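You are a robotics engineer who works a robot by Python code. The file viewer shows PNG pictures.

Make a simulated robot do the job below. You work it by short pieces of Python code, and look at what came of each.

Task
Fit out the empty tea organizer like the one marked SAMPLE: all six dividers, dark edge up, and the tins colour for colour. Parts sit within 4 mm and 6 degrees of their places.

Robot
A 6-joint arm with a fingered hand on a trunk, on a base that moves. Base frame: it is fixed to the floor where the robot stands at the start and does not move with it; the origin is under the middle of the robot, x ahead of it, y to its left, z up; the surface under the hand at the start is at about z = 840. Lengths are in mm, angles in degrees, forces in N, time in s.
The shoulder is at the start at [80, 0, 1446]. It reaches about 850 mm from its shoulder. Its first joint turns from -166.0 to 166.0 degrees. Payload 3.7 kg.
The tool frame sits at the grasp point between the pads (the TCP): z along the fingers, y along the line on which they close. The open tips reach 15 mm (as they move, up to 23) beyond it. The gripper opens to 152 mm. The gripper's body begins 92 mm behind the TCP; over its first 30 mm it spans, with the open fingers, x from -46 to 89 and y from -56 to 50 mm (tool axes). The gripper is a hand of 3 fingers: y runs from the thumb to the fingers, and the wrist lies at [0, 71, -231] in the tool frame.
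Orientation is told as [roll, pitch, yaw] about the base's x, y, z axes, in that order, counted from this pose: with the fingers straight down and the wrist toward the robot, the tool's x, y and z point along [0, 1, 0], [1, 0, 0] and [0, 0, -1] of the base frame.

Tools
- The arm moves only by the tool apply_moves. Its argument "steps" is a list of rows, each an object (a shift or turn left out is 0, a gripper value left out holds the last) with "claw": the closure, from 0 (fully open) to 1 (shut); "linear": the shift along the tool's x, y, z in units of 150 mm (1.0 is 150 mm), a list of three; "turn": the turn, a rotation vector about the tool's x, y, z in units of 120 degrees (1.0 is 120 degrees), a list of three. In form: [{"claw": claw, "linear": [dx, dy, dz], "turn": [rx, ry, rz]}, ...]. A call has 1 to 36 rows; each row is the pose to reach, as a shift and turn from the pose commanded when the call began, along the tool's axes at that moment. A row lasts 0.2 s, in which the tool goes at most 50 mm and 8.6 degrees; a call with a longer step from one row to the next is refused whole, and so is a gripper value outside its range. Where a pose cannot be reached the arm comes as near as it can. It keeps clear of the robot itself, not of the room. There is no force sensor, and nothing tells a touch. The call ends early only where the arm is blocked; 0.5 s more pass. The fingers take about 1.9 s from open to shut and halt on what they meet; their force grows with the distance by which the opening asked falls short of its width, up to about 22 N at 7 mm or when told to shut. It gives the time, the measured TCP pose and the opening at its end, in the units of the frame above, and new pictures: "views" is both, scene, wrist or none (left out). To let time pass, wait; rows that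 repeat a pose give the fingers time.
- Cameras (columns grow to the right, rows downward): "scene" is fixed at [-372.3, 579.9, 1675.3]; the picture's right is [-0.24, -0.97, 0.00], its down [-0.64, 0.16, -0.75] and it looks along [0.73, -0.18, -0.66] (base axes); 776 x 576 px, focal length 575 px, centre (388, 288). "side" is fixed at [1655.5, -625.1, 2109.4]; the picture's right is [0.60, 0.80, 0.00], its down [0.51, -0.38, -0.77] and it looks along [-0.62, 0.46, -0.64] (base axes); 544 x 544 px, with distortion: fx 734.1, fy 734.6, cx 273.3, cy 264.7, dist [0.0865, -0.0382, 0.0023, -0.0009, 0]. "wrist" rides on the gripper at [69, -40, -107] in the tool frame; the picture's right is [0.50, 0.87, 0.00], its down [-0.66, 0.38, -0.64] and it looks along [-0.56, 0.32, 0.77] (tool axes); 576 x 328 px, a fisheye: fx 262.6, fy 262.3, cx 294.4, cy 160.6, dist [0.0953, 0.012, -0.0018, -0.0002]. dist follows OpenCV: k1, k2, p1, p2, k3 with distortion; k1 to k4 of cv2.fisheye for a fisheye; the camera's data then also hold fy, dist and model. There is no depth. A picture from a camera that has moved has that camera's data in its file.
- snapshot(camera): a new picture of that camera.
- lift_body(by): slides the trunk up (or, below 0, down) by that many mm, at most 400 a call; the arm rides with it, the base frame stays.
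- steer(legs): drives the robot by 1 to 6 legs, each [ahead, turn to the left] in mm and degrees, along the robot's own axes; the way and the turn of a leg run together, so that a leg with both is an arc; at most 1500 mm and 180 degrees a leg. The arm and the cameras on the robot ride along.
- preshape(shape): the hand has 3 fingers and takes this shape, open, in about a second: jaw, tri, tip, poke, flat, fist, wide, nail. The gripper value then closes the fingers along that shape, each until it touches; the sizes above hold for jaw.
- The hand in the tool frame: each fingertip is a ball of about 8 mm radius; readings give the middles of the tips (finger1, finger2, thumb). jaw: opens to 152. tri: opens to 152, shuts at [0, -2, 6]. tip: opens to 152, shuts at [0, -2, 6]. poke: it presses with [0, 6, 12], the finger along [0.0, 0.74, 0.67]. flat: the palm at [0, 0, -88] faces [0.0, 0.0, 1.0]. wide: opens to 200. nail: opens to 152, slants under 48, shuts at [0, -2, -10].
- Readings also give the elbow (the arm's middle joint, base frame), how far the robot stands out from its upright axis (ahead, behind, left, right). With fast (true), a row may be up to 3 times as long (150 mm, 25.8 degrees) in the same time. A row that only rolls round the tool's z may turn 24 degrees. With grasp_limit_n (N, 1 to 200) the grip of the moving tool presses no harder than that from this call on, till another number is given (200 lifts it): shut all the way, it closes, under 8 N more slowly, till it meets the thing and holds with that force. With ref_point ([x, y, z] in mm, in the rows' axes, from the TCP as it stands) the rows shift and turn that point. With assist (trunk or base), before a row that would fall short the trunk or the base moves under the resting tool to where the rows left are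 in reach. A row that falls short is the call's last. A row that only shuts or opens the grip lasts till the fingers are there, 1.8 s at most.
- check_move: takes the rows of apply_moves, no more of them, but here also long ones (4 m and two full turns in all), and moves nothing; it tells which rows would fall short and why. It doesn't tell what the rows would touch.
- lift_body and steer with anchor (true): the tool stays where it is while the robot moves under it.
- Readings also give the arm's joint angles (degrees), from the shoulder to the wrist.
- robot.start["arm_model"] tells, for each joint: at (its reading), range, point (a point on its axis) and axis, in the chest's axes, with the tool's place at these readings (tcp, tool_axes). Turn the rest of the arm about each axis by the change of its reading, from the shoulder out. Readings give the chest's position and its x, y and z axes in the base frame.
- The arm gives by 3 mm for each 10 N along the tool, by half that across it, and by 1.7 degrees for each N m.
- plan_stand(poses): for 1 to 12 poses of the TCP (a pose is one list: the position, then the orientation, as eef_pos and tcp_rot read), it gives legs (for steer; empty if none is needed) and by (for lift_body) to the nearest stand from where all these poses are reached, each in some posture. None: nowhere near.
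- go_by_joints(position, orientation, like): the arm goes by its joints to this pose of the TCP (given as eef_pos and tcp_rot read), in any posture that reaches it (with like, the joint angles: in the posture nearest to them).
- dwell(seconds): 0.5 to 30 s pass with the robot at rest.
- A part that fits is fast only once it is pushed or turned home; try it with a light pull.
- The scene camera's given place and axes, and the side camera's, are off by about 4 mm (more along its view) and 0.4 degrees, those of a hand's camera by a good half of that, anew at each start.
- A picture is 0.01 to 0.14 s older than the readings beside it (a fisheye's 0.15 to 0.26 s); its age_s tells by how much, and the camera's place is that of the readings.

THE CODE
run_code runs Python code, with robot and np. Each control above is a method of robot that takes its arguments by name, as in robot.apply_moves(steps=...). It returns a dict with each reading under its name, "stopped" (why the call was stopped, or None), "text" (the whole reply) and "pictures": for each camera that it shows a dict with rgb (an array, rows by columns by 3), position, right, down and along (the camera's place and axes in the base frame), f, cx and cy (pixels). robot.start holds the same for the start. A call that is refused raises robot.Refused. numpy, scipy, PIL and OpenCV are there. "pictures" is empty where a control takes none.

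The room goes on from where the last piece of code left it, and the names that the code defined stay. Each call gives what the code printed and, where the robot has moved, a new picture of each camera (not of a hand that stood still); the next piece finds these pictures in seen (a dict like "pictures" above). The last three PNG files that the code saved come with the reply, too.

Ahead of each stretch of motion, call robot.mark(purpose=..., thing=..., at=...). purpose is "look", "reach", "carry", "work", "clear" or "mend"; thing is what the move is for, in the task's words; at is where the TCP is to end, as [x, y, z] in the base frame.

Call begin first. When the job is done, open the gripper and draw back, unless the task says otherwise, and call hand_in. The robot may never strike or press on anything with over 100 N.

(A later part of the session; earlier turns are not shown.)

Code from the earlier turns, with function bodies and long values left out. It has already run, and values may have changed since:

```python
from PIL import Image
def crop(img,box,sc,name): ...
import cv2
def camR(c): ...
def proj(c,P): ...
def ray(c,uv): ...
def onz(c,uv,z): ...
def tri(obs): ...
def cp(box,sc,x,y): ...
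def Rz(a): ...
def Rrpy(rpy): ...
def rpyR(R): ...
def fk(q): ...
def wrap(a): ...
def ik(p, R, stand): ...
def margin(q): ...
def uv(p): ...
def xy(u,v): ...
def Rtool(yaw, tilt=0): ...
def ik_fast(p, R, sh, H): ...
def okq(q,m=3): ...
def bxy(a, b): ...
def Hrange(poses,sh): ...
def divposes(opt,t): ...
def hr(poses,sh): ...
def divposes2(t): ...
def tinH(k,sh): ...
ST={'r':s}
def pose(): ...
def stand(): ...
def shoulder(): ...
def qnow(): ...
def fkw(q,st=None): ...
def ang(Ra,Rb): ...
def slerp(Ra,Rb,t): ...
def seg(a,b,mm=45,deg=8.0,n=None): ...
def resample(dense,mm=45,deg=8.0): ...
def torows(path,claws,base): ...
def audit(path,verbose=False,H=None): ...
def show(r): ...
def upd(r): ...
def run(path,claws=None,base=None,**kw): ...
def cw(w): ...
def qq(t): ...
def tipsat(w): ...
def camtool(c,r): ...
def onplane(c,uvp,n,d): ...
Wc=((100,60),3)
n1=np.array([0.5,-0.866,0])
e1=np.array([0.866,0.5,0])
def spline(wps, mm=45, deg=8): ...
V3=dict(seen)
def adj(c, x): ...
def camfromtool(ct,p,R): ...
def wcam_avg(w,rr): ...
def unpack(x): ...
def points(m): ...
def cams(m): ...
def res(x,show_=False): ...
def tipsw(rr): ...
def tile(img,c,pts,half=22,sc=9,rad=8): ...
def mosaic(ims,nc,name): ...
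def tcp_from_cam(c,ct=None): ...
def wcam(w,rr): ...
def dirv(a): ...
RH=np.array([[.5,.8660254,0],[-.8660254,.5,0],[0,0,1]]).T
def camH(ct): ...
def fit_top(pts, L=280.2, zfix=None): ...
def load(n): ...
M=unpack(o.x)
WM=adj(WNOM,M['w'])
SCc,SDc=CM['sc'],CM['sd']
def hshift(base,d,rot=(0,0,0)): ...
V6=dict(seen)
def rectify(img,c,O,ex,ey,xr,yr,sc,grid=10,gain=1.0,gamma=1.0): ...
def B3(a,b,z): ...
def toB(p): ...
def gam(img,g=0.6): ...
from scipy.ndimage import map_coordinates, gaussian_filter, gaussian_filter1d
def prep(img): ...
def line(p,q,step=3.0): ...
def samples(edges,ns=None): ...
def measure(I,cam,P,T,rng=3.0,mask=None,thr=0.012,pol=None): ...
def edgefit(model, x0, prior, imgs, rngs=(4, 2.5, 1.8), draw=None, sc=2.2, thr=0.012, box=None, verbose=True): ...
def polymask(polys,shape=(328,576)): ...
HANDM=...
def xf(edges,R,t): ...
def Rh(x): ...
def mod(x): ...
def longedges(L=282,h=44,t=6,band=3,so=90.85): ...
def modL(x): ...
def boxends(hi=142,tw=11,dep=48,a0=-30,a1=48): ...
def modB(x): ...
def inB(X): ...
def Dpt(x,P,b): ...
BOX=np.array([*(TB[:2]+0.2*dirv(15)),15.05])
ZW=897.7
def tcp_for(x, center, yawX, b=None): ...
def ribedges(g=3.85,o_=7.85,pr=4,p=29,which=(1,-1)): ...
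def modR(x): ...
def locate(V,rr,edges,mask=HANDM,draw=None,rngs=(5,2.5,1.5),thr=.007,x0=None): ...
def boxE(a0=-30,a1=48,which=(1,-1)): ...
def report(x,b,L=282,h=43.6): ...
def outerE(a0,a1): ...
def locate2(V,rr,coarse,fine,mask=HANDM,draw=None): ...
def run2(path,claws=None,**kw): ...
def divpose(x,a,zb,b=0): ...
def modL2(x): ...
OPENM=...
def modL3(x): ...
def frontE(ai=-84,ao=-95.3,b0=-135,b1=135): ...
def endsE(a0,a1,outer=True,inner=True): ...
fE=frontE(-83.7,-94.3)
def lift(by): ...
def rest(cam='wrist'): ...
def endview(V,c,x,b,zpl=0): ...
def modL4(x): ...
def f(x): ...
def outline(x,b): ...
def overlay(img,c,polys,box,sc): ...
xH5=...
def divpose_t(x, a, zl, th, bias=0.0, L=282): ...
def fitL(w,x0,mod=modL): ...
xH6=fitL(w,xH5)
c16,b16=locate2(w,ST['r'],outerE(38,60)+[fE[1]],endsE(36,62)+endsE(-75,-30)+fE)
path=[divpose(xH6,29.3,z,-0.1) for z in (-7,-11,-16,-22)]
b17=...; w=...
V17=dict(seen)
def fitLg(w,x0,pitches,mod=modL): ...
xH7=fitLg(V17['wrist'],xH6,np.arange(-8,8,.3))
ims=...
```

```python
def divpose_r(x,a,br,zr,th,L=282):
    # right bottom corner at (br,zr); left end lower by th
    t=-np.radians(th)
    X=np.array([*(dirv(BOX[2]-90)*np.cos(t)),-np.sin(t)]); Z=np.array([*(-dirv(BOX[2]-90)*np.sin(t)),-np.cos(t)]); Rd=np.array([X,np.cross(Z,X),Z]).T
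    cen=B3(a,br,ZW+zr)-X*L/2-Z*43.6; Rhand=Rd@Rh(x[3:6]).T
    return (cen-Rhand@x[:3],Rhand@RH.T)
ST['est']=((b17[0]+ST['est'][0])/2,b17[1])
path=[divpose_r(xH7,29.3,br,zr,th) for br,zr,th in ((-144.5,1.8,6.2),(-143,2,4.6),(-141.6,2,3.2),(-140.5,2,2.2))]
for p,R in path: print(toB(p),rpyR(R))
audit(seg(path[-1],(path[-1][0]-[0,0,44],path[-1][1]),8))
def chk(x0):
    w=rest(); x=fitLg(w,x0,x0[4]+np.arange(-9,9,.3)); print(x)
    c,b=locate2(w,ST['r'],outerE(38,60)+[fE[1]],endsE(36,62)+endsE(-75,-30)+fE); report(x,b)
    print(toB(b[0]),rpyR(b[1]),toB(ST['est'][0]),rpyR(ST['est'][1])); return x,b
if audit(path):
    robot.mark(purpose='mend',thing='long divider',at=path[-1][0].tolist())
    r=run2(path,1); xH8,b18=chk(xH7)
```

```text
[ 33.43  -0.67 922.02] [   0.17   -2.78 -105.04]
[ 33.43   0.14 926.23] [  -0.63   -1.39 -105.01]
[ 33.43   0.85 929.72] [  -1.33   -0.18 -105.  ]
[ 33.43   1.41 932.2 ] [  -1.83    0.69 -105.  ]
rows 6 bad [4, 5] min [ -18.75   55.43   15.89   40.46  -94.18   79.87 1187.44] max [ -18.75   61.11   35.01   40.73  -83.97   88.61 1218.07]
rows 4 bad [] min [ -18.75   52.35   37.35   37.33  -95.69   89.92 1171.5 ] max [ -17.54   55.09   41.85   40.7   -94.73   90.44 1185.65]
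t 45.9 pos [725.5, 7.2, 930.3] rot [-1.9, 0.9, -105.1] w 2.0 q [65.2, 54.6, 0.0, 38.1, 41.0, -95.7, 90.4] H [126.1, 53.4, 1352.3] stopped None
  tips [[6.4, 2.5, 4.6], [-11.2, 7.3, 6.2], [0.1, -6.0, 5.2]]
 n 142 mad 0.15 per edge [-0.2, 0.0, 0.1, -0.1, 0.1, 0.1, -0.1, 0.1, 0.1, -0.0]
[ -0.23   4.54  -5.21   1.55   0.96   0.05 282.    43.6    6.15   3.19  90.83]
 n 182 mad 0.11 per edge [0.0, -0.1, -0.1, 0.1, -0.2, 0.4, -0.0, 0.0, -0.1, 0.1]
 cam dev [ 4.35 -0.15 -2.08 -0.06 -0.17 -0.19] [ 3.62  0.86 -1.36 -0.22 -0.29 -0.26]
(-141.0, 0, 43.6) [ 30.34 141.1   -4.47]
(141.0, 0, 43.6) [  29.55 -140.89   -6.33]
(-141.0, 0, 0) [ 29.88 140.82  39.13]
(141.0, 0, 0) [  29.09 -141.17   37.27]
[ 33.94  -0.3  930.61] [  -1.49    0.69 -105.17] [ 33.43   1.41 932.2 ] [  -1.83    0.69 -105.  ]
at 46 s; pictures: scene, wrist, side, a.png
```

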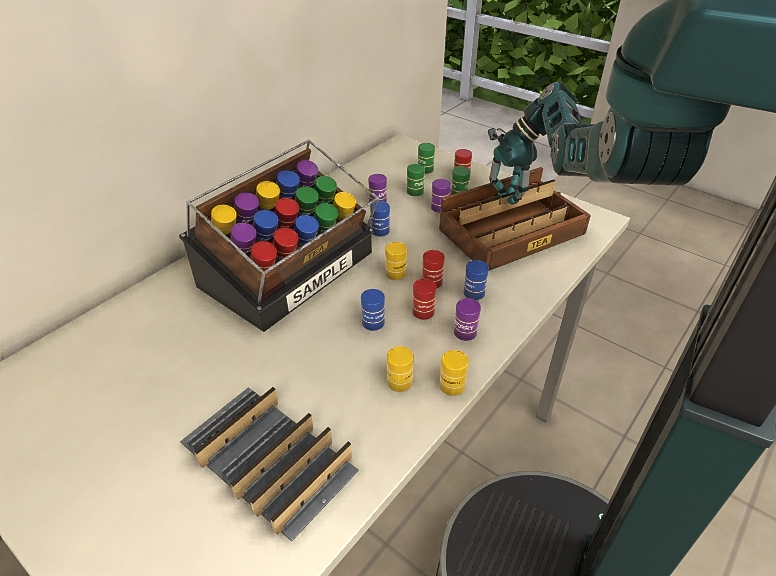

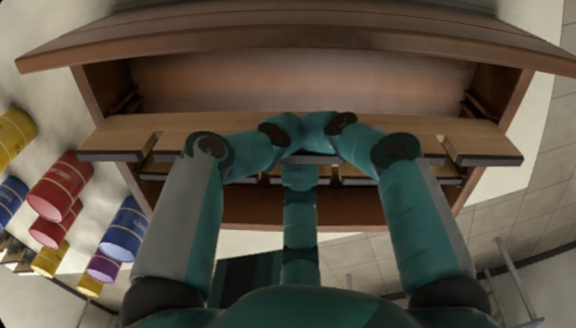

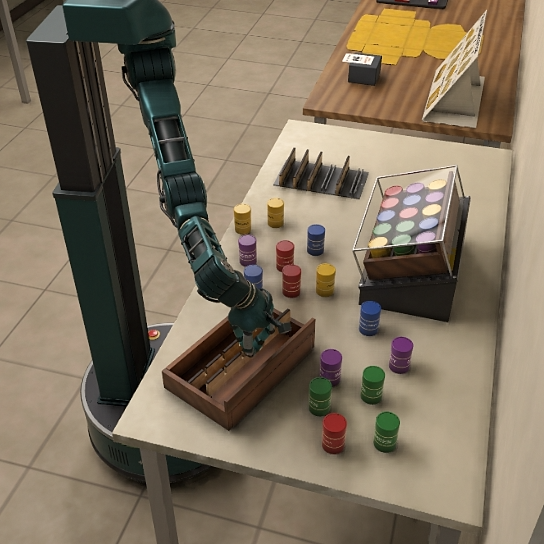

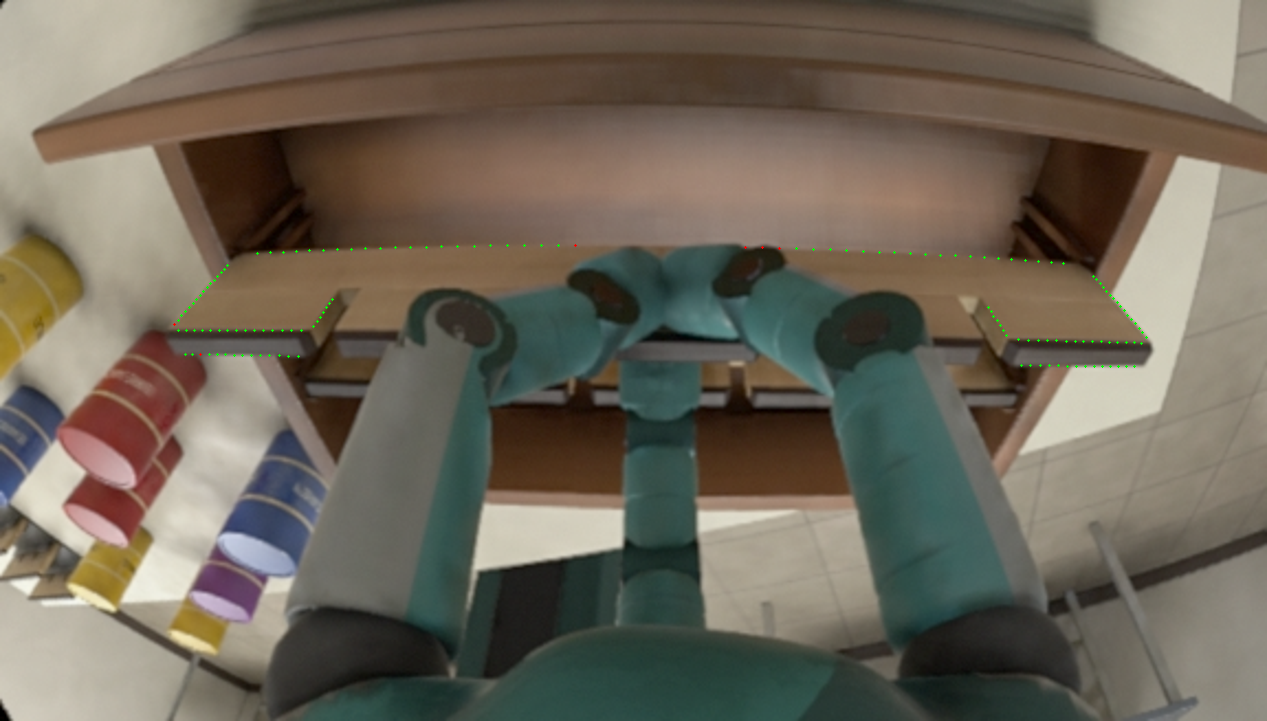

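```python
ST['est']=b18; p,R=b18
path=[(p+np.array([*(-0.4*dirv(15)),-z]),R) for z in (1.5,4,7,10,14,18)]
robot.mark(purpose='carry',thing='long divider',at=(p-[0,0,43]).tolist())
if audit(path): r=run2(path,1); xH9,b19=chk(xH8)
```

```text
rows 6 bad [] min [ -18.87   54.89   31.12   40.5   -95.06   86.27 1184.62] max [ -18.87   55.99   37.11   40.67  -91.35   89.46 1190.4 ]
t 47.4 pos [724.6, 5.1, 914.1] rot [-1.8, 1.0, -105.1] w 2.0 q [65.3, 55.5, 0.0, 32.8, 40.8, -92.3, 87.4] H [125.6, 52.1, 1352.7] stopped None
  tips [[6.4, 2.5, 4.6], [-11.2, 7.3, 6.2], [0.0, -5.8, 5.6]]
 n 143 mad 0.18 per edge [-0.2, 0.1, 0.1, -0.1, 0.1, 0.2, -0.2, 0.0, 0.1, -0.1]
[  1.03   4.44  -5.5    1.71  -3.34  -0.23 282.    43.6    6.15   3.19  90.83]
 n 131 mad 0.16 per edge [0.1, -0.1, 0.1, None, -0.2, 0.2, None, -0.6, -0.0, 0.0]
 cam dev [ 1.32  2.18  0.17  0.08 -0.04 -0.03] [ 2.08  2.18 -1.    0.01 -0.04 -0.12]
(-141.0, 0, 43.6) [ 26.79 143.6   -6.65]
(141.0, 0, 43.6) [  26.98 -137.34  -31.  ]
(-141.0, 0, 0) [ 26.34 139.84  36.79]
(141.0, 0, 0) [  26.53 -141.11   12.44]
[ 30.77   0.54 916.76] [  -1.77    0.84 -105.17] [ 33.54  -0.3  912.61] [  -1.49    0.69 -105.17]
at 47 s; pictures: scene, wrist, side, a.png
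```

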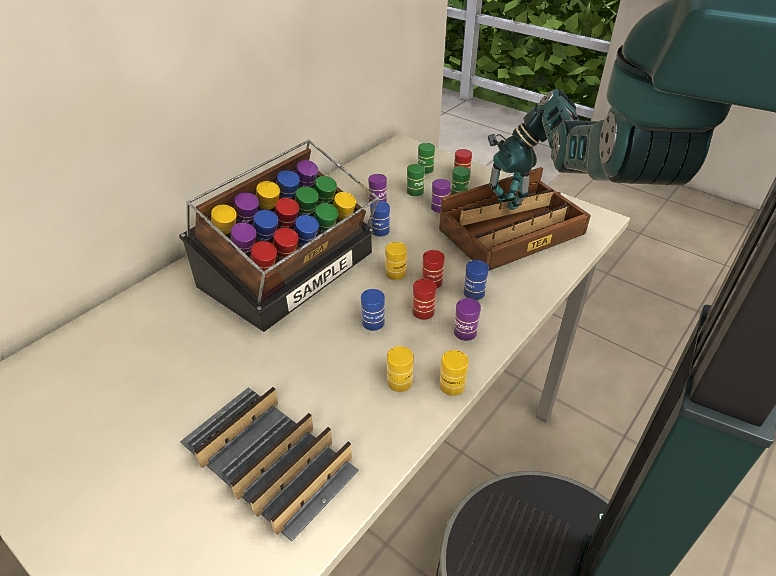

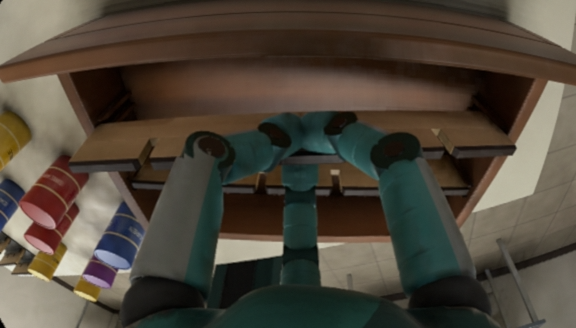

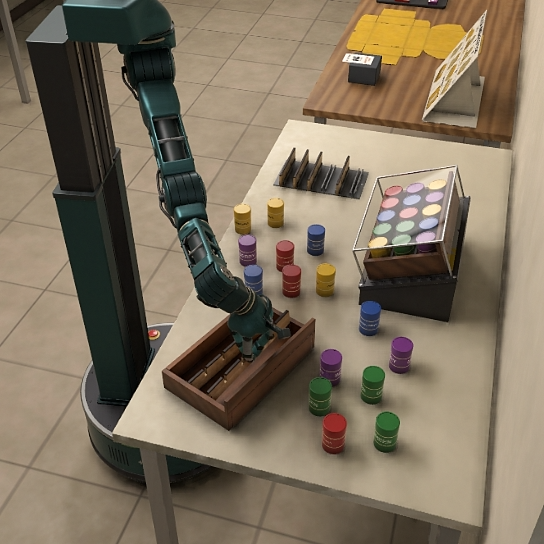

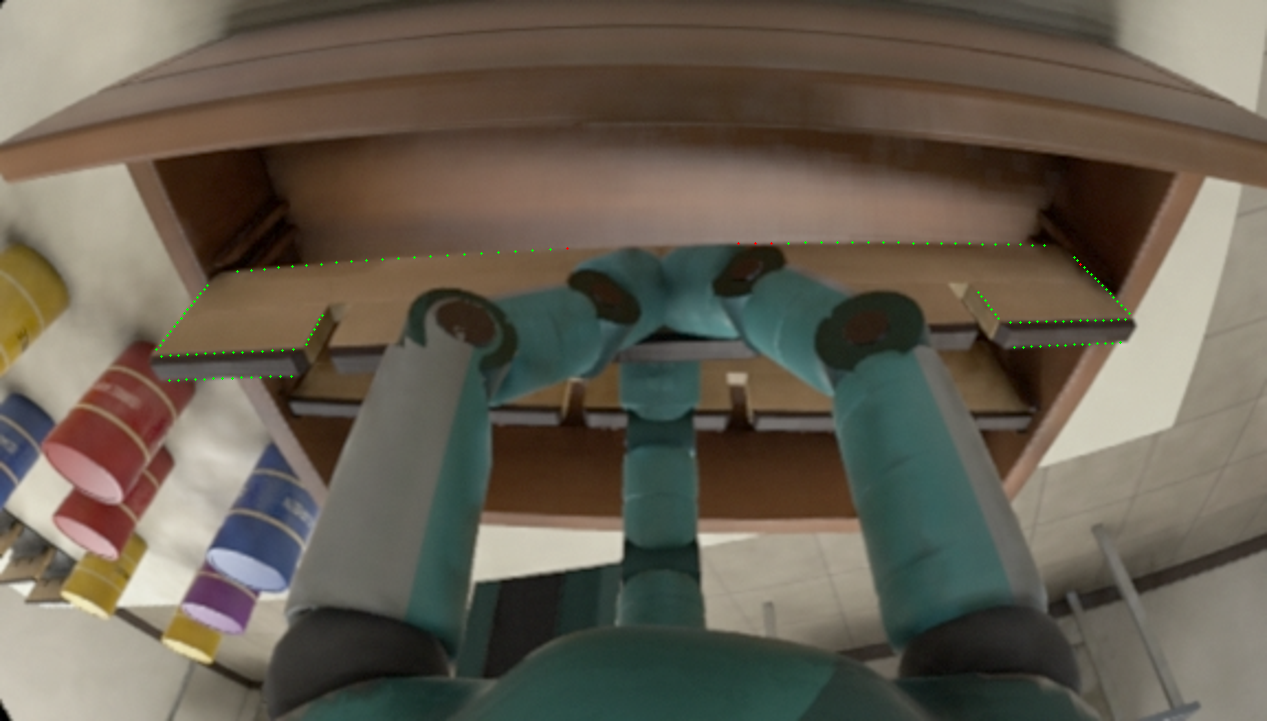

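```python
V19=dict(seen)
def locate3(V,rr,fine,mask=HANDM,draw=None,p0=None,verbose=True):
    # grid search on position, then edge fit
    c0=wcam(V,rr); Ef=xf(fine,Rz(BOX[2]),B3(0,0,ZW)); P,T,_=samples(Ef); I=prep(V['rgb'])
    gx=gaussian_filter(I,(1,1,0),order=(0,1,0)); gy=gaussian_filter(I,(1,1,0),order=(1,0,0))
    u=proj(c0,P); t=proj(c0,P+.2*T)-u; t/=np.linalg.norm(t,axis=1)[:,None]; n=np.stack([-t[:,1],t[:,0]],1)
    h,w=mask.shape; ok=(u[:,0]>8)&(u[:,0]<w-8)&(u[:,1]>8)&(u[:,1]<h-8); ok&=~mask[np.clip(u[:,1].astype(int),0,h-1),np.clip(u[:,0].astype(int),0,w-1)]
    J=np.stack([(proj(adj(c0,np.eye(6)[i]),P)-u) for i in range(3)],-1)[ok]; u=u[ok]; n=n[ok]
    G=np.array(np.meshgrid(np.arange(-4,8.1,.75),np.arange(-5,5.1,.75),np.arange(-5,5.1,1.))).reshape(3,-1).T
    q=np.round(u[None]+np.einsum('nij,gj->gni',J,G)).astype(int); X=np.clip(q[...,0],0,w-1); Y=np.clip(q[...,1],0,h-1)
    sc=np.sqrt(np.linalg.norm(gx[Y,X]*n[None,:,0:1]+gy[Y,X]*n[None,:,1:2],axis=2)).mean(1)
    x=np.concatenate([G[np.argmax(sc)],np.zeros(3)])
    x,sd=edgefit(lambda x:[(adj(c0,x),Ef)],x,[1.5,1.5,1.5,.12,.12,.12],[(V['rgb'],mask)],rngs=(2.5,1.5,1.5),thr=.007,draw=draw,verbose=verbose)
    c=adj(c0,x)
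    if verbose: print(' cam dev',x)
    return c,tcp_from_cam(c)
def stripE(): return [line((88.2,-150,36.2),(88.2,150,36.2),6)]
FB=endsE(36,62)+endsE(-75,-30)+fE
c19,b19=locate3(V19['wrist'],ST['r'],FB+stripE(),draw='a.png'); report(xH9,b19); print(toB(b19[0]))
def boxshift(cam,img0,img1,pts):
    g0,g1=[cv2.cvtColor(i,cv2.COLOR_RGB2GRAY) for i in (img0,img1)]
    q,st,_=cv2.calcOpticalFlowPyrLK(g0,g1,np.float32([[p] for p in pts]),None,winSize=(11,11),maxLevel=0); return q[:,0]-np.array(pts)
print(boxshift(SDc,V3['side']['rgb'],V19['side']['rgb'],[(163,371),(164,387),(229,430),(315,319),(314,347),(113,434)]))
```

```text
n 228 mad 0.18 per edge [-0.1, -0.0, 0.2, 0.0, 0.1, 0.6, -0.2, -0.3, -0.4, -0.1, 0.1]
 cam dev [ 3.94 -0.13 -4.39  0.25  0.03 -0.1 ]
(-141.0, 0, 43.6) [ 30.24 141.88  -5.12]
(141.0, 0, 43.6) [  30.23 -139.04  -29.8 ]
(-141.0, 0, 0) [ 29.96 138.07  38.31]
(141.0, 0, 0) [  29.96 -142.85   13.63]
[ 34.27  -1.21 918.1 ]
[[ 0.01 -0.  ]
 [ 0.    0.01]
 [-0.2  -0.13]
 [ 0.17 -0.3 ]
 [-0.13  0.95]
 [ 0.02  0.01]]
at 47 s; pictures: a.png
```

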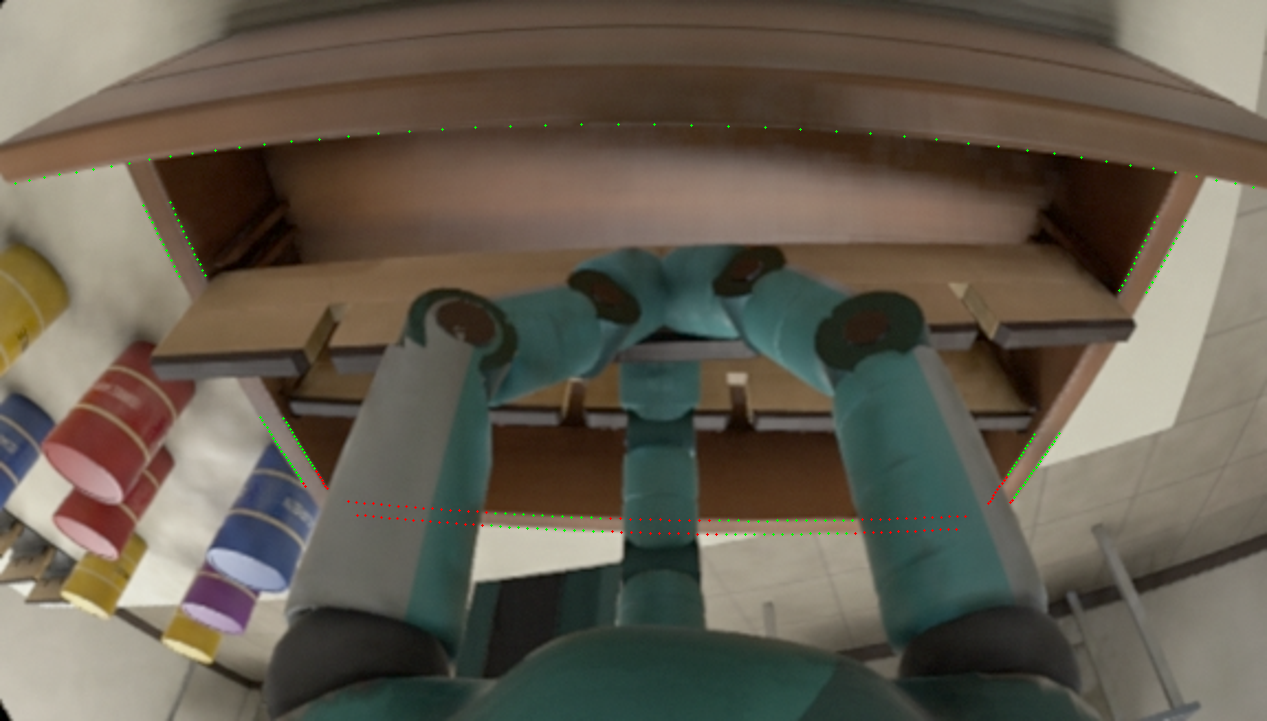

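```python
ST['est']=b19; p,R=b19
robot.mark(purpose='mend',thing='long divider',at=(p-[0,0,30]).tolist())
r=run2([(p+np.array([*(1.5*dirv(BOX[2]-90)-0.5*dirv(BOX[2])),-1]),R)],1)
lift(-12)
def chk(x0,E=None):
    w=rest(); x=fitLg(w,x0,x0[4]+np.arange(-9,9,.3),modL2); print(x)
    c,b=locate3(w,ST['r'],E or FB+stripE()); report(x,b)
    print(toB(b[0]),rpyR(b[1]),toB(ST['est'][0]),rpyR(ST['est'][1])); return x,b
xH10,b20=chk(xH9)
```

```text
t 47.9 pos [724.6, 4.7, 913.6] rot [-1.9, 1.0, -105.1] w 2.0 q [65.4, 55.9, 0.0, 31.5, 40.8, -91.8, 86.7] H [123.8, 52.8, 1352.1] stopped None
  tips [[6.4, 2.5, 4.6], [-11.2, 7.3, 6.2], [-0.2, -5.2, 4.6]]
t 48.7 pos [725.1, 5.8, 900.4] rot [-1.9, 1.0, -105.1] w 2.1 q [65.4, 55.6, 0.0, 31.8, 40.8, -91.8, 86.7] H [125.3, 54.1, 1340.4] stopped None
  tips [[6.4, 2.5, 4.6], [-11.2, 7.3, 6.2], [-0.2, -5.2, 4.6]]
 n 111 mad 0.18 per edge [-0.2, 0.2, 0.0, -0.1, 0.2, -0.2, -0.1, 0.1]
[ -0.19   4.89  -5.01   1.62  -0.98   0.11 282.    43.6    6.15   3.19  90.83]
 n 219 mad 0.22 per edge [-0.2, -0.0, 0.4, -0.1, 0.1, 0.6, -0.1, -0.4, -0.4, -0.1, 0.1]
 cam dev [ 3.79 -1.15 -1.56  0.21 -0.01 -0.  ]
(-141.0, 0, 43.6) [ 30.38 142.36 -29.05]
(141.0, 0, 43.6) [  29.43 -139.32  -42.55]
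(-141.0, 0, 0) [ 30.17 140.27  14.5 ]
(141.0, 0, 0) [  29.21 -141.4     1.  ]
[ 34.46  -0.61 900.33] [  -2.05    0.86 -105.11] [ 33.77  -2.71 905.1 ] [  -2.01    0.77 -105.19]
at 49 s; pictures: scene, wrist, side, a.png
```

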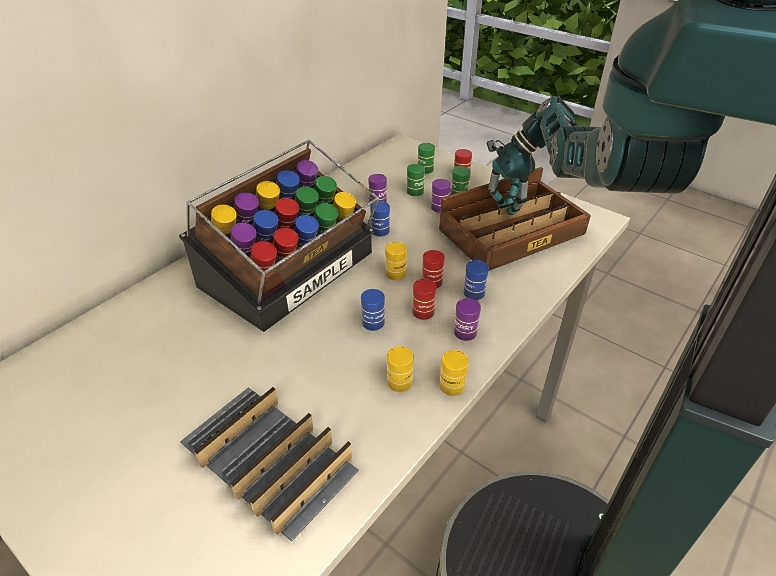

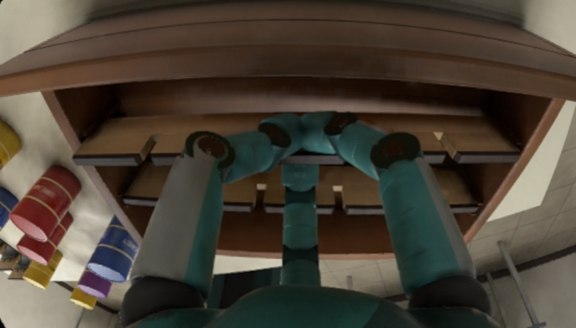

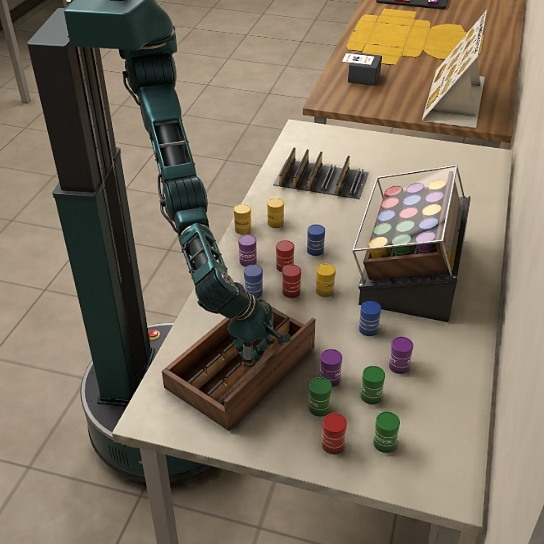

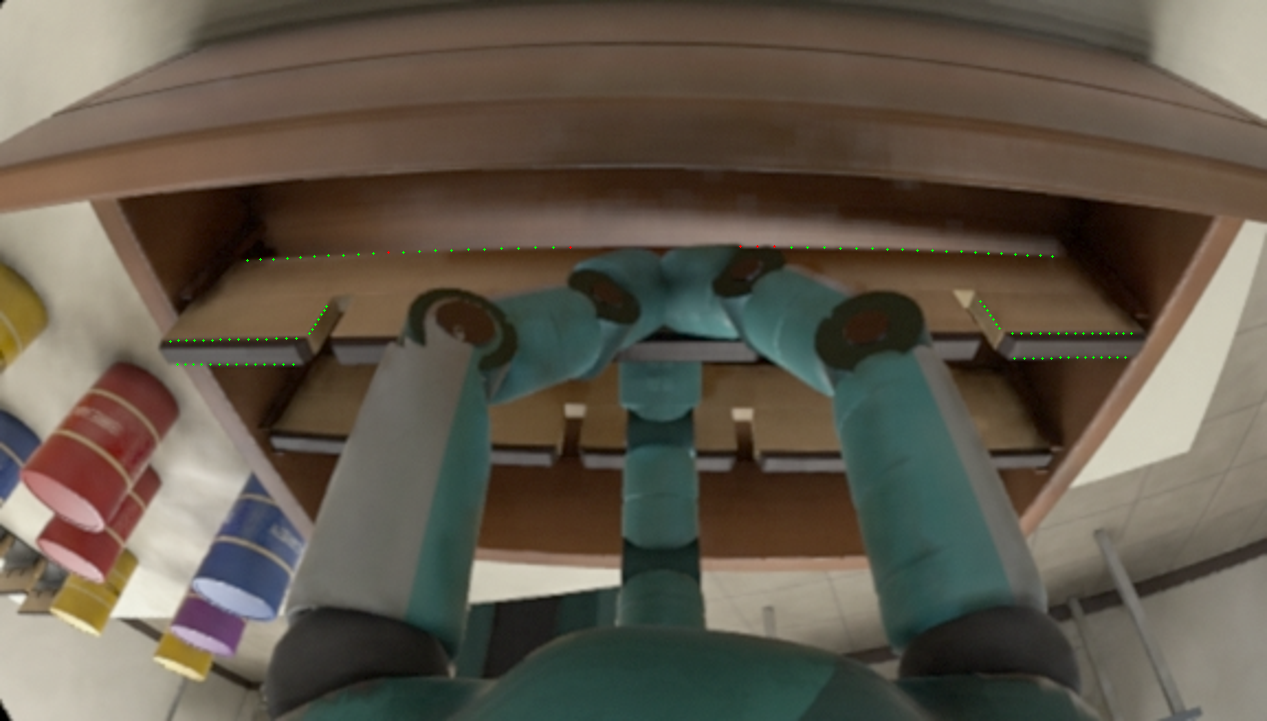

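```python
ST['est']=b20
robot.mark(purpose='carry',thing='long divider',at=(b20[0]-[0,0,13]).tolist())
lift(-14); xH11,b21=chk(xH10)
```

```text
t 49.5 pos [725.1, 5.2, 888.1] rot [-1.8, 0.9, -105.2] w 2.1 q [65.3, 56.1, 0.0, 30.9, 40.7, -91.4, 86.6] H [123.8, 53.8, 1326.0] stopped None
  tips [[6.4, 2.5, 4.6], [-11.2, 7.3, 6.2], [-0.2, -5.2, 4.6]]
 n 111 mad 0.20 per edge [-0.2, 0.2, -0.1, -0.1, 0.2, -0.2, 0.0, -0.1]
[ -0.95   4.83  -5.43   1.35   1.66  -0.02 282.    43.6    6.15   3.19  90.83]
 n 217 mad 0.27 per edge [-0.3, -0.0, 0.4, -0.1, 0.2, 0.6, -0.1, -0.5, -0.6, -0.2, 0.1]
 cam dev [ 4.15 -2.47 -2.26  0.27 -0.04  0.12]
(-141.0, 0, 43.6) [ 30.03 141.2  -47.7 ]
(141.0, 0, 43.6) [  29.87 -140.8   -48.09]
(-141.0, 0, 0) [ 30.01 141.14  -4.1 ]
(141.0, 0, 0) [  29.86 -140.86   -4.49]
[ 34.63  -0.65 887.84] [  -2.02    0.84 -105.14] [ 34.46  -0.61 886.33] [  -2.05    0.86 -105.11]
at 49 s; pictures: scene, wrist, side, a.png
```

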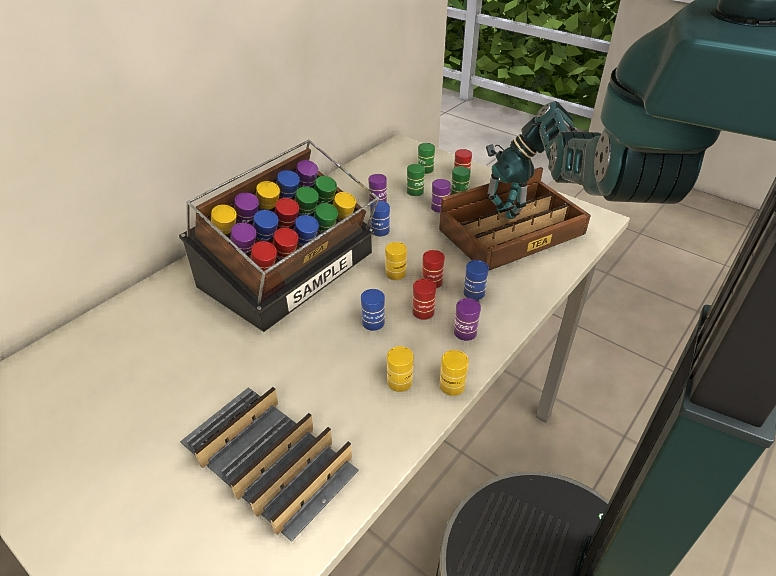

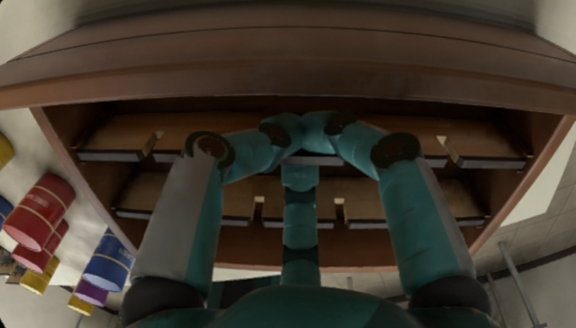

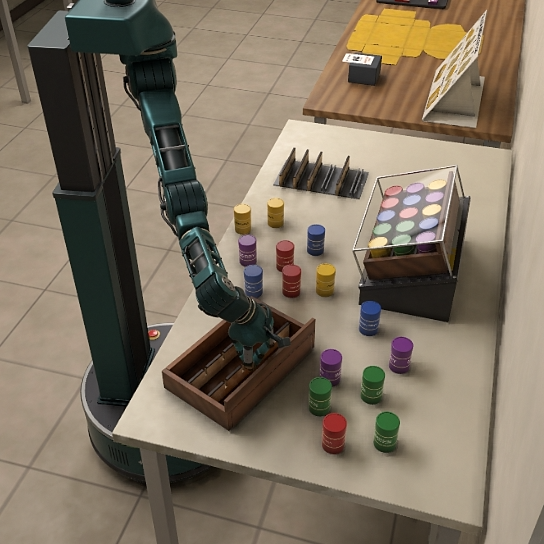

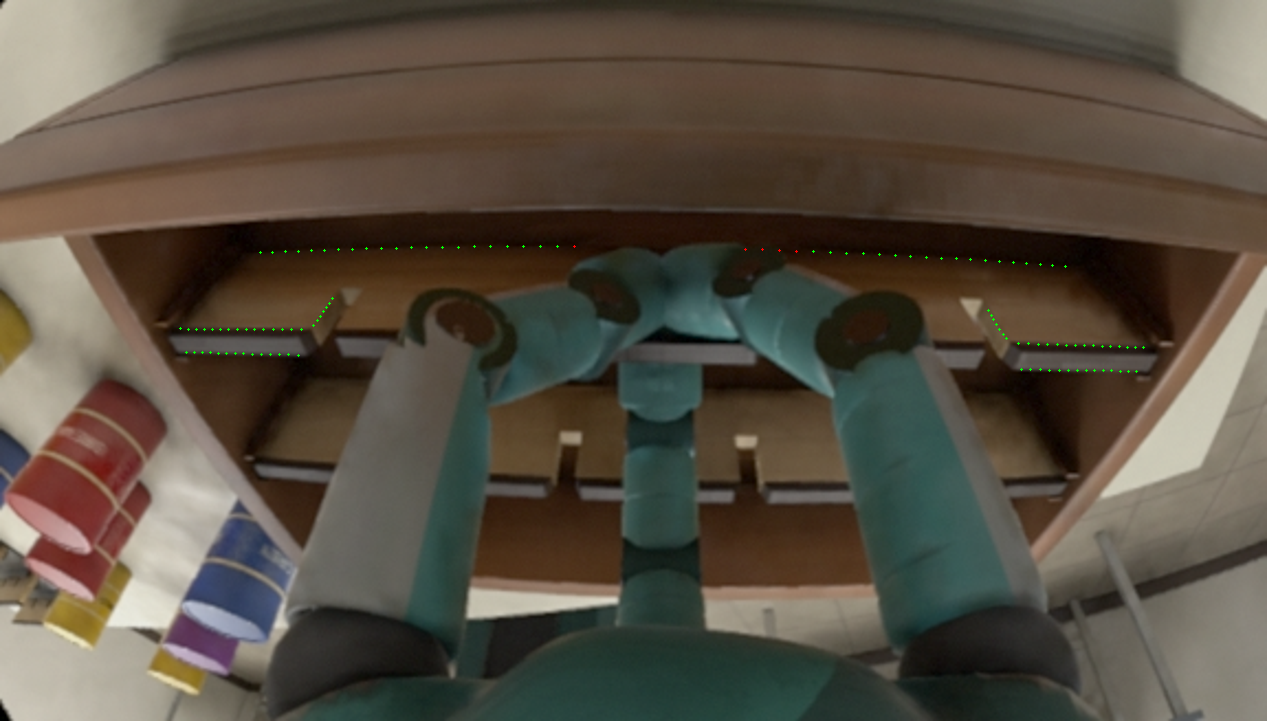

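```python
# plate frame for the short dividers: Y to finger 1, Z down
RS=np.array([[-.5,.8660254,0],[.8660254,.5,0],[0,0,1]]).T
RS[:,0]=np.cross(RS[:,1],RS[:,2]); print(RS.T)
def camF(ct,F):
    d=dict(ct); d['position']=F.T@ct['position']
    for k in ('right','down','along'): d[k]=F.T@ct[k]
    return d
WS=camF(WM,RS); print(WS['position'])
def soutline(Y):
    return [(-83,Y,0),(83,Y,0),(83,Y,43.6),(32.8,Y,43.6),(32.8,Y,21.5),(25.2,Y,21.5),(25.2,Y,43.6),(-25.2,Y,43.6),(-25.2,Y,21.5),(-32.8,Y,21.5),(-32.8,Y,43.6),(-83,Y,43.6),(-83,Y,0)]
ims=[]
for off in (0,-7):
    pl=[(np.array(soutline(3))+[off,4.7,-2],(0,255,0)),(np.array([(-83,-3,0),(83,-3,0)])+[off,4.7,-2],(255,255,0))]
    ims.append(overlay(V6['wrist']['rgb'],WS,pl,(0,0,576,328),1.8))
mosaic(ims,1,'a.png')
for nm,p,n,e in (('f1 joint',(342,122),np.array([0.5,-0.866,0]),np.array([0.866,0.5,0])),('f1 knuckle',(394,149),np.array([0.5,-0.866,0]),np.array([0.866,0.5,0])),('th joint',(273,133),np.array([1.,0,0]),np.array([0,-1.,0])),('th knuckle',(209,145),np.array([1.,0,0]),np.array([0,-1.,0]))):
    X=onplane(WM,np.array(p),n,9); print(nm,X@e,X[2])
for p,n,e in [((1012,228),n1,e1),((840,132),n1,e1),((188,220),np.array([1.,0,0]),np.array([0,-1.,0])),((400,162),np.array([1.,0,0]),np.array([0,-1.,0]))]:
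    X=onplane(WM,cp(*Wc,*p),n,9); print('w39',X@e,X[2])
```

```text
[[ 0.5  -0.87  0.  ]
 [ 0.87  0.5   0.  ]
 [ 0.    0.    1.  ]]
[  73.23   39.26 -110.38]
f1 joint 26.744593806275176 -9.552236695871315
f1 knuckle 42.358338134769056 -39.59393822745663
th joint 19.45481237724456 -13.255556867212576
th knuckle 43.09602081395089 -37.97135481997647
w39 57.59308618700765 -41.76292975656469
w39 45.350271965831396 -8.435912151404295
w39 59.232317609782015 -41.76072717596041
w39 39.07801002351313 -12.531498938321079
at 49 s; pictures: a.png
```

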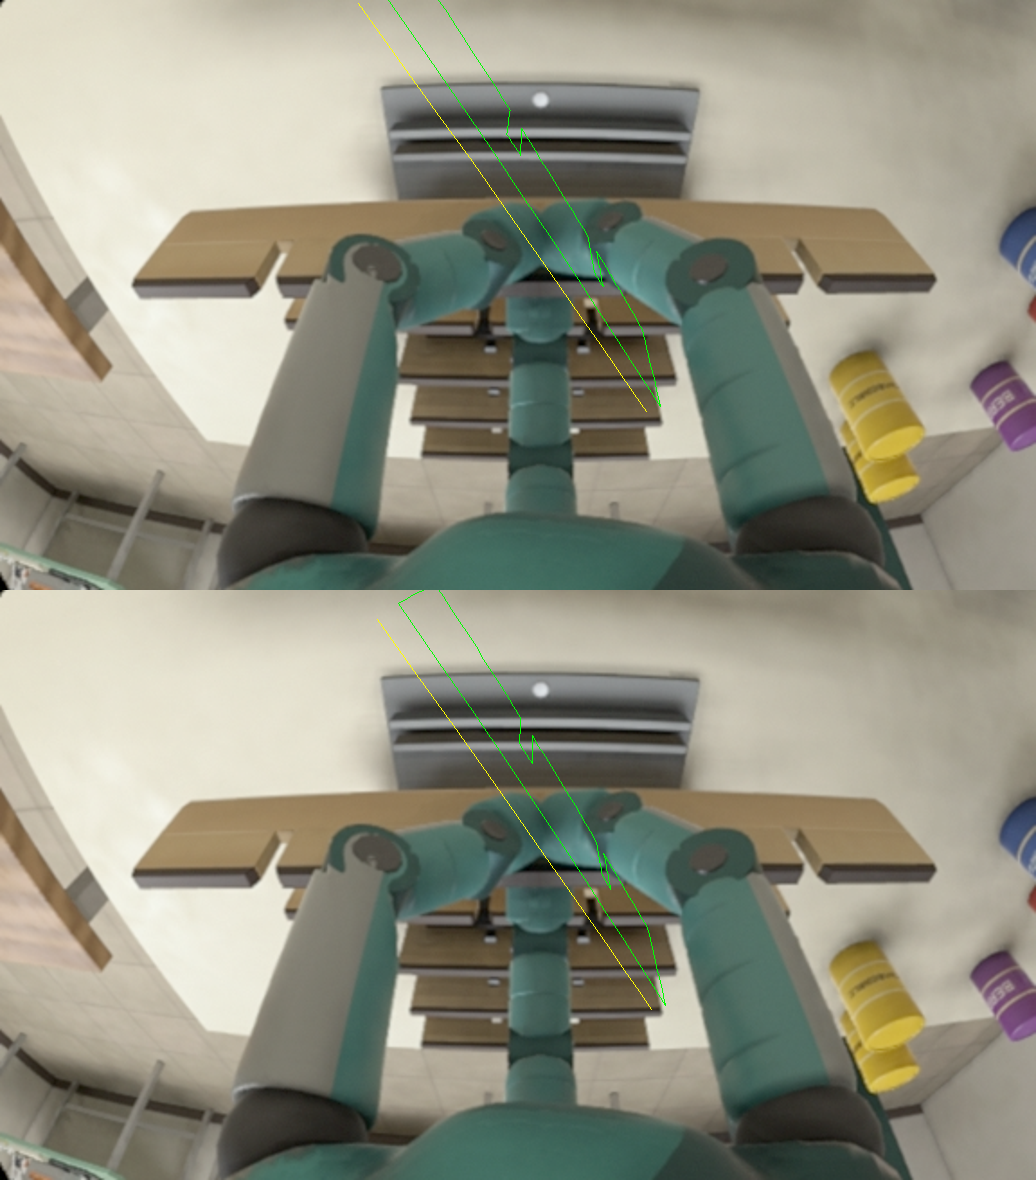

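```python
sh=shoulder(); print(uv(sh))
SI={'S1':1,'S2':3,'S3':4,'S4':5}
def rackpose(k,z,off=-5):
    x,y,a=M['div'][SI[k]]; a=-52.65
    return (np.array([*(np.array([x,y])-5*dirv(a+90)-off*dirv(a+180)),z]),Rtool(a+30))
for k in SI: print(k,hr([rackpose(k,z) for z in (885,955)],sh),hr([rackpose(k,885)],sh))
for b in (87,29,-29,-87): print(b,hr([(B3(5,b+4.7,z),Rtool(-135)) for z in (940,965)],sh))
for yaw in (-80,-90,-100): print(yaw,hr([([*xy(0,600),972],Rtool(yaw))],sh))
```

```text
[-19.95 209.95]
S1 1200-1340 1200-1340
S2 1290-1460 1290-1460
S3 1310-1470 1310-1470
S4 1330-1470 1330-1470
87 1310-1470
29 1280-1470
-29 1240-1470
-87 1200-1420
-80 1360-1470
-90 1360-1470
-100 1360-1470
at 49 s; pictures: none, as the robot has not moved
```

```python
ST['est']=(b21[0]-[0,0,1],b21[1]); p,R=ST['est']
hv=rackpose('S1',915)
up=(p+[0,0,40],R)
wps=[up,(np.array([*xy(-320,590),960]),Rtool(-112)),(np.array([*xy(0,625),962]),Rtool(-85)),(np.array([*xy(290,610),945]),Rtool(-38)),hv]
path=spline(wps,46); ok=audit(path)
test=spline([rackpose('S1',955),(np.array([*xy(280,600),972]),Rtool(-42)),(np.array([*xy(0,600),972]),Rtool(-95)),(np.array([*xy(-250,590),968]),Rtool(-128)),(B3(5,91.7,943),Rtool(-135))],40); audit(test)
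if ok:
    robot.mark(purpose='clear',thing='long divider',at=up[0].tolist())
    r=run2([(p,R),(p+[0,0,12],R),up],cw(24))
    robot.mark(purpose='reach',thing='short divider',at=rackpose('S1',885)[0].tolist()); r=run2(path,cw(24))
```

```text
rows 19 bad [] min [ -15.92   24.18   43.1    37.99 -112.91  101.09 1028.94] max [  76.38   53.42  111.73   42.35  -89.24  138.21 1150.68]
rows 19 bad [] min [  -9.94   20.68   67.97   31.97 -111.32  115.42 1018.99] max [  73.61   46.54  120.97   39.64  -96.5   147.84 1116.64]
t 51.3 pos [722.6, 4.8, 927.3] rot [-1.7, 0.9, -105.2] w 25.2 q [65.4, 53.9, 0.0, 44.1, 41.4, -99.7, 93.7] H [125.1, 52.4, 1327.1] stopped None
  tips [[17.6, 10.7, 6.3], [-17.8, 9.9, 6.1], [-0.2, -20.4, 6.3]]
t 55.8 pos [240.4, 682.5, 915.9] rot [0.3, -0.3, -22.5] w 25.1 q [-30.4, 52.9, 0.0, 44.1, 39.0, -89.1, 101.6] H [125.6, 52.1, 1327.1] stopped None
  tips [[17.6, 10.7, 6.3], [-17.8, 9.9, 6.1], [-0.2, -20.4, 6.3]]
at 56 s; pictures: scene, wrist, side
```

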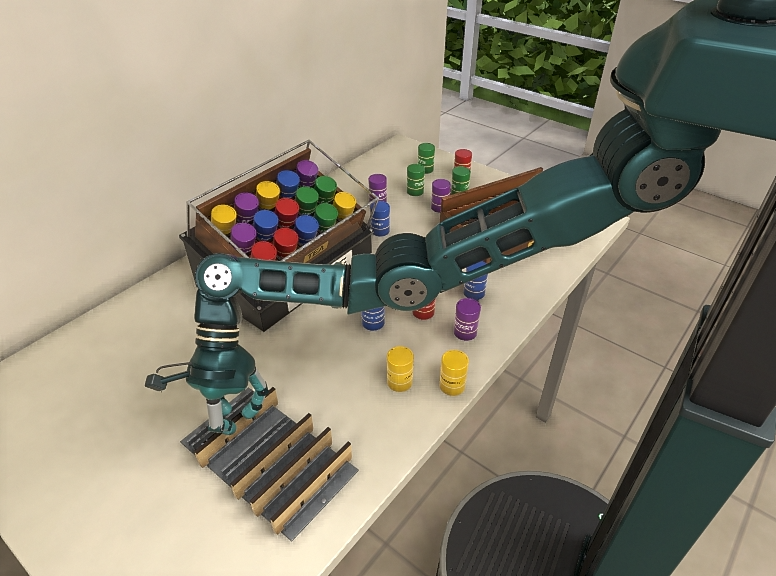

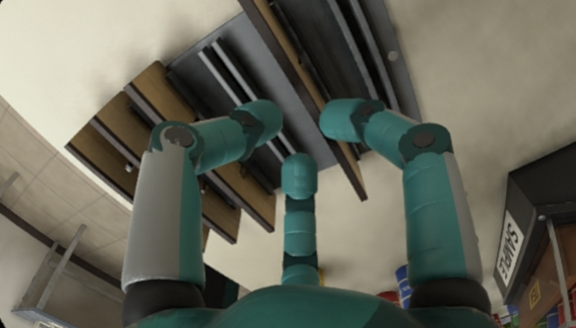

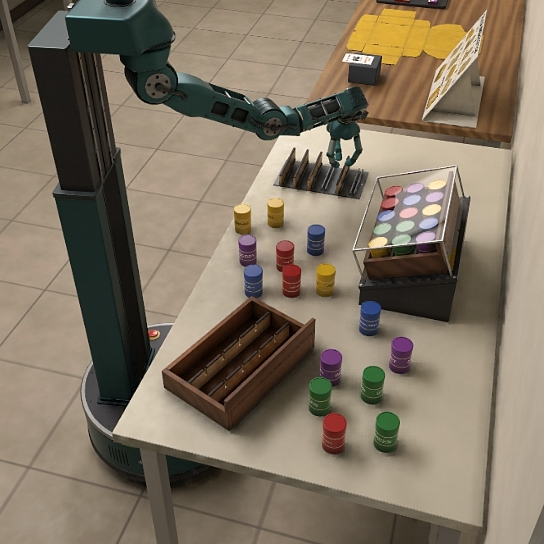

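```python
def occluded(cpos,P,boxes,eps=0.6):
    occ=np.zeros(len(P),bool)
    for (R,c,hs) in boxes:
        o=R.T@(cpos-c); d=(P-cpos)@R; hs=np.array(hs)-0.25
        with np.errstate(divide='ignore',invalid='ignore'):
            t1=(-hs-o)/d; t2=(hs-o)/d
        tn=np.nanmax(np.minimum(t1,t2),1); tf=np.nanmin(np.maximum(t1,t2),1); L=np.linalg.norm(d,axis=1)
        occ|=(tn<tf)&(tn<1-eps/L)&(tf>0)
    return occ
def visible(cpos,edges,boxes,marg=1.2):
    out=[]
    for e in edges:
        P,T,_=samples([e]); bad=occluded(cpos,P,boxes)
        v=P-cpos; v/=np.linalg.norm(v,axis=1)[:,None]; n=np.cross(v,T); n/=np.linalg.norm(n,axis=1)[:,None]+1e-9
        big=[(R,c,np.array(h)+marg) for R,c,h in boxes]
        # hidden, or just beside something that is well in front
        bad|=occluded(cpos,P-v*14,big)
        if (~bad).sum()>=2: out.append(('p',P[~bad],T[~bad],int((~bad).sum())))
    return out
def xf(edges,R,t): return [('l',R@e[1]+t,R@e[2]+t,e[3]) if e[0]=='l' else ('p',e[1]@R.T+t,e[2]@R.T,e[3]) for e in edges]
def Rplate(yawX):
    X=np.array([*dirv(yawX),0]); Z=np.array([0,0,-1.]); return np.array([X,np.cross(Z,X),Z]).T
def rackmodel(keys,cpos):
    E=[];Bx=[]
    for k in keys:
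        x,y,_=M['div'][SI[k]]; R=Rplate(127.35); t=np.array([x,y,M['zd']])
        Bx.append((R,t-[0,0,21.8],(83,3.07,21.8)))
        E+=xf([line((-81,-3.07,0),(81,-3.07,0)),line((-81,3.07,3.2),(81,3.07,3.2)),line((-83,3.07,4),(-83,3.07,34),2),line((83,3.07,4),(83,3.07,34),2),line((-83,-2,0),(-83,2,0),1.5),line((83,-2,0),(83,2,0),1.5)],R,t)
    return visible(cpos,E,Bx)
def locateW(V,rr,Ef,mask,draw=None,verbose=True,gr=((-7,7.1),(-7,7.1),(-6,6.1)),c0=None,thr=.007):
    c0=c0 or wcam(V,rr); P,T,_=samples(Ef); I=prep(V['rgb'])
    gx=gaussian_filter(I,(1,1,0),order=(0,1,0)); gy=gaussian_filter(I,(1,1,0),order=(1,0,0))
    u=proj(c0,P); t=proj(c0,P+.2*T)-u; t/=np.linalg.norm(t,axis=1)[:,None]; n=np.stack([-t[:,1],t[:,0]],1)
    h,w=mask.shape; ok=(u[:,0]>8)&(u[:,0]<w-8)&(u[:,1]>8)&(u[:,1]<h-8); ok&=~mask[np.clip(u[:,1].astype(int),0,h-1),np.clip(u[:,0].astype(int),0,w-1)]
    J=np.stack([(proj(adj(c0,np.eye(6)[i]),P)-u) for i in range(3)],-1)[ok]; u=u[ok]; n=n[ok]
    G=np.array(np.meshgrid(np.arange(*gr[0],.75),np.arange(*gr[1],.75),np.arange(*gr[2],1.))).reshape(3,-1).T
    q=np.round(u[None]+np.einsum('nij,gj->gni',J,G)).astype(int); X=np.clip(q[...,0],0,w-1); Y=np.clip(q[...,1],0,h-1)
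    sc=np.sqrt(np.linalg.norm(gx[Y,X]*n[None,:,0:1]+gy[Y,X]*n[None,:,1:2],axis=2)).mean(1)
    x=np.concatenate([G[np.argmax(sc)],np.zeros(3)])
    x,sd=edgefit(lambda x:[(adj(c0,x),Ef)],x,[1.5,1.5,1.5,.15,.15,.15],[(V['rgb'],mask)],rngs=(2.5,1.5,1.5),thr=thr,draw=draw,verbose=verbose)
    c=adj(c0,x); print(' cam dev',x,'sd',sd)
    return c,tcp_from_cam(c)
V22=dict(seen)
c,b=locateW(V22['wrist'],ST['r'],rackmodel(['S1','S2','S3','S4'],V22['wrist']['position']),OPENM,draw='a.png')
print(b[0],rpyR(b[1]),ST['est'][0])
```

```text
n 379 mad 0.25 per edge [-0.5, 0.1, 0.2, None, 0.4, None, 0.3, 0.2, 0.7, 0.1, 0.4, 0.2, 0.4, 0.1, 0.9, -0.2, 0.7, -0.3, -0.2, -0.3, 0.7, -0.4, None, -0.3]
 cam dev [-2.75 -1.18  2.56  0.2  -0.47  0.23] sd [0.18 0.32 0.14 0.08 0.05 0.04]
[239.07 681.47 912.38] [  0.19  -0.56 -22.  ] [245.1  682.48 915.  ]
at 56 s; pictures: a.png
```

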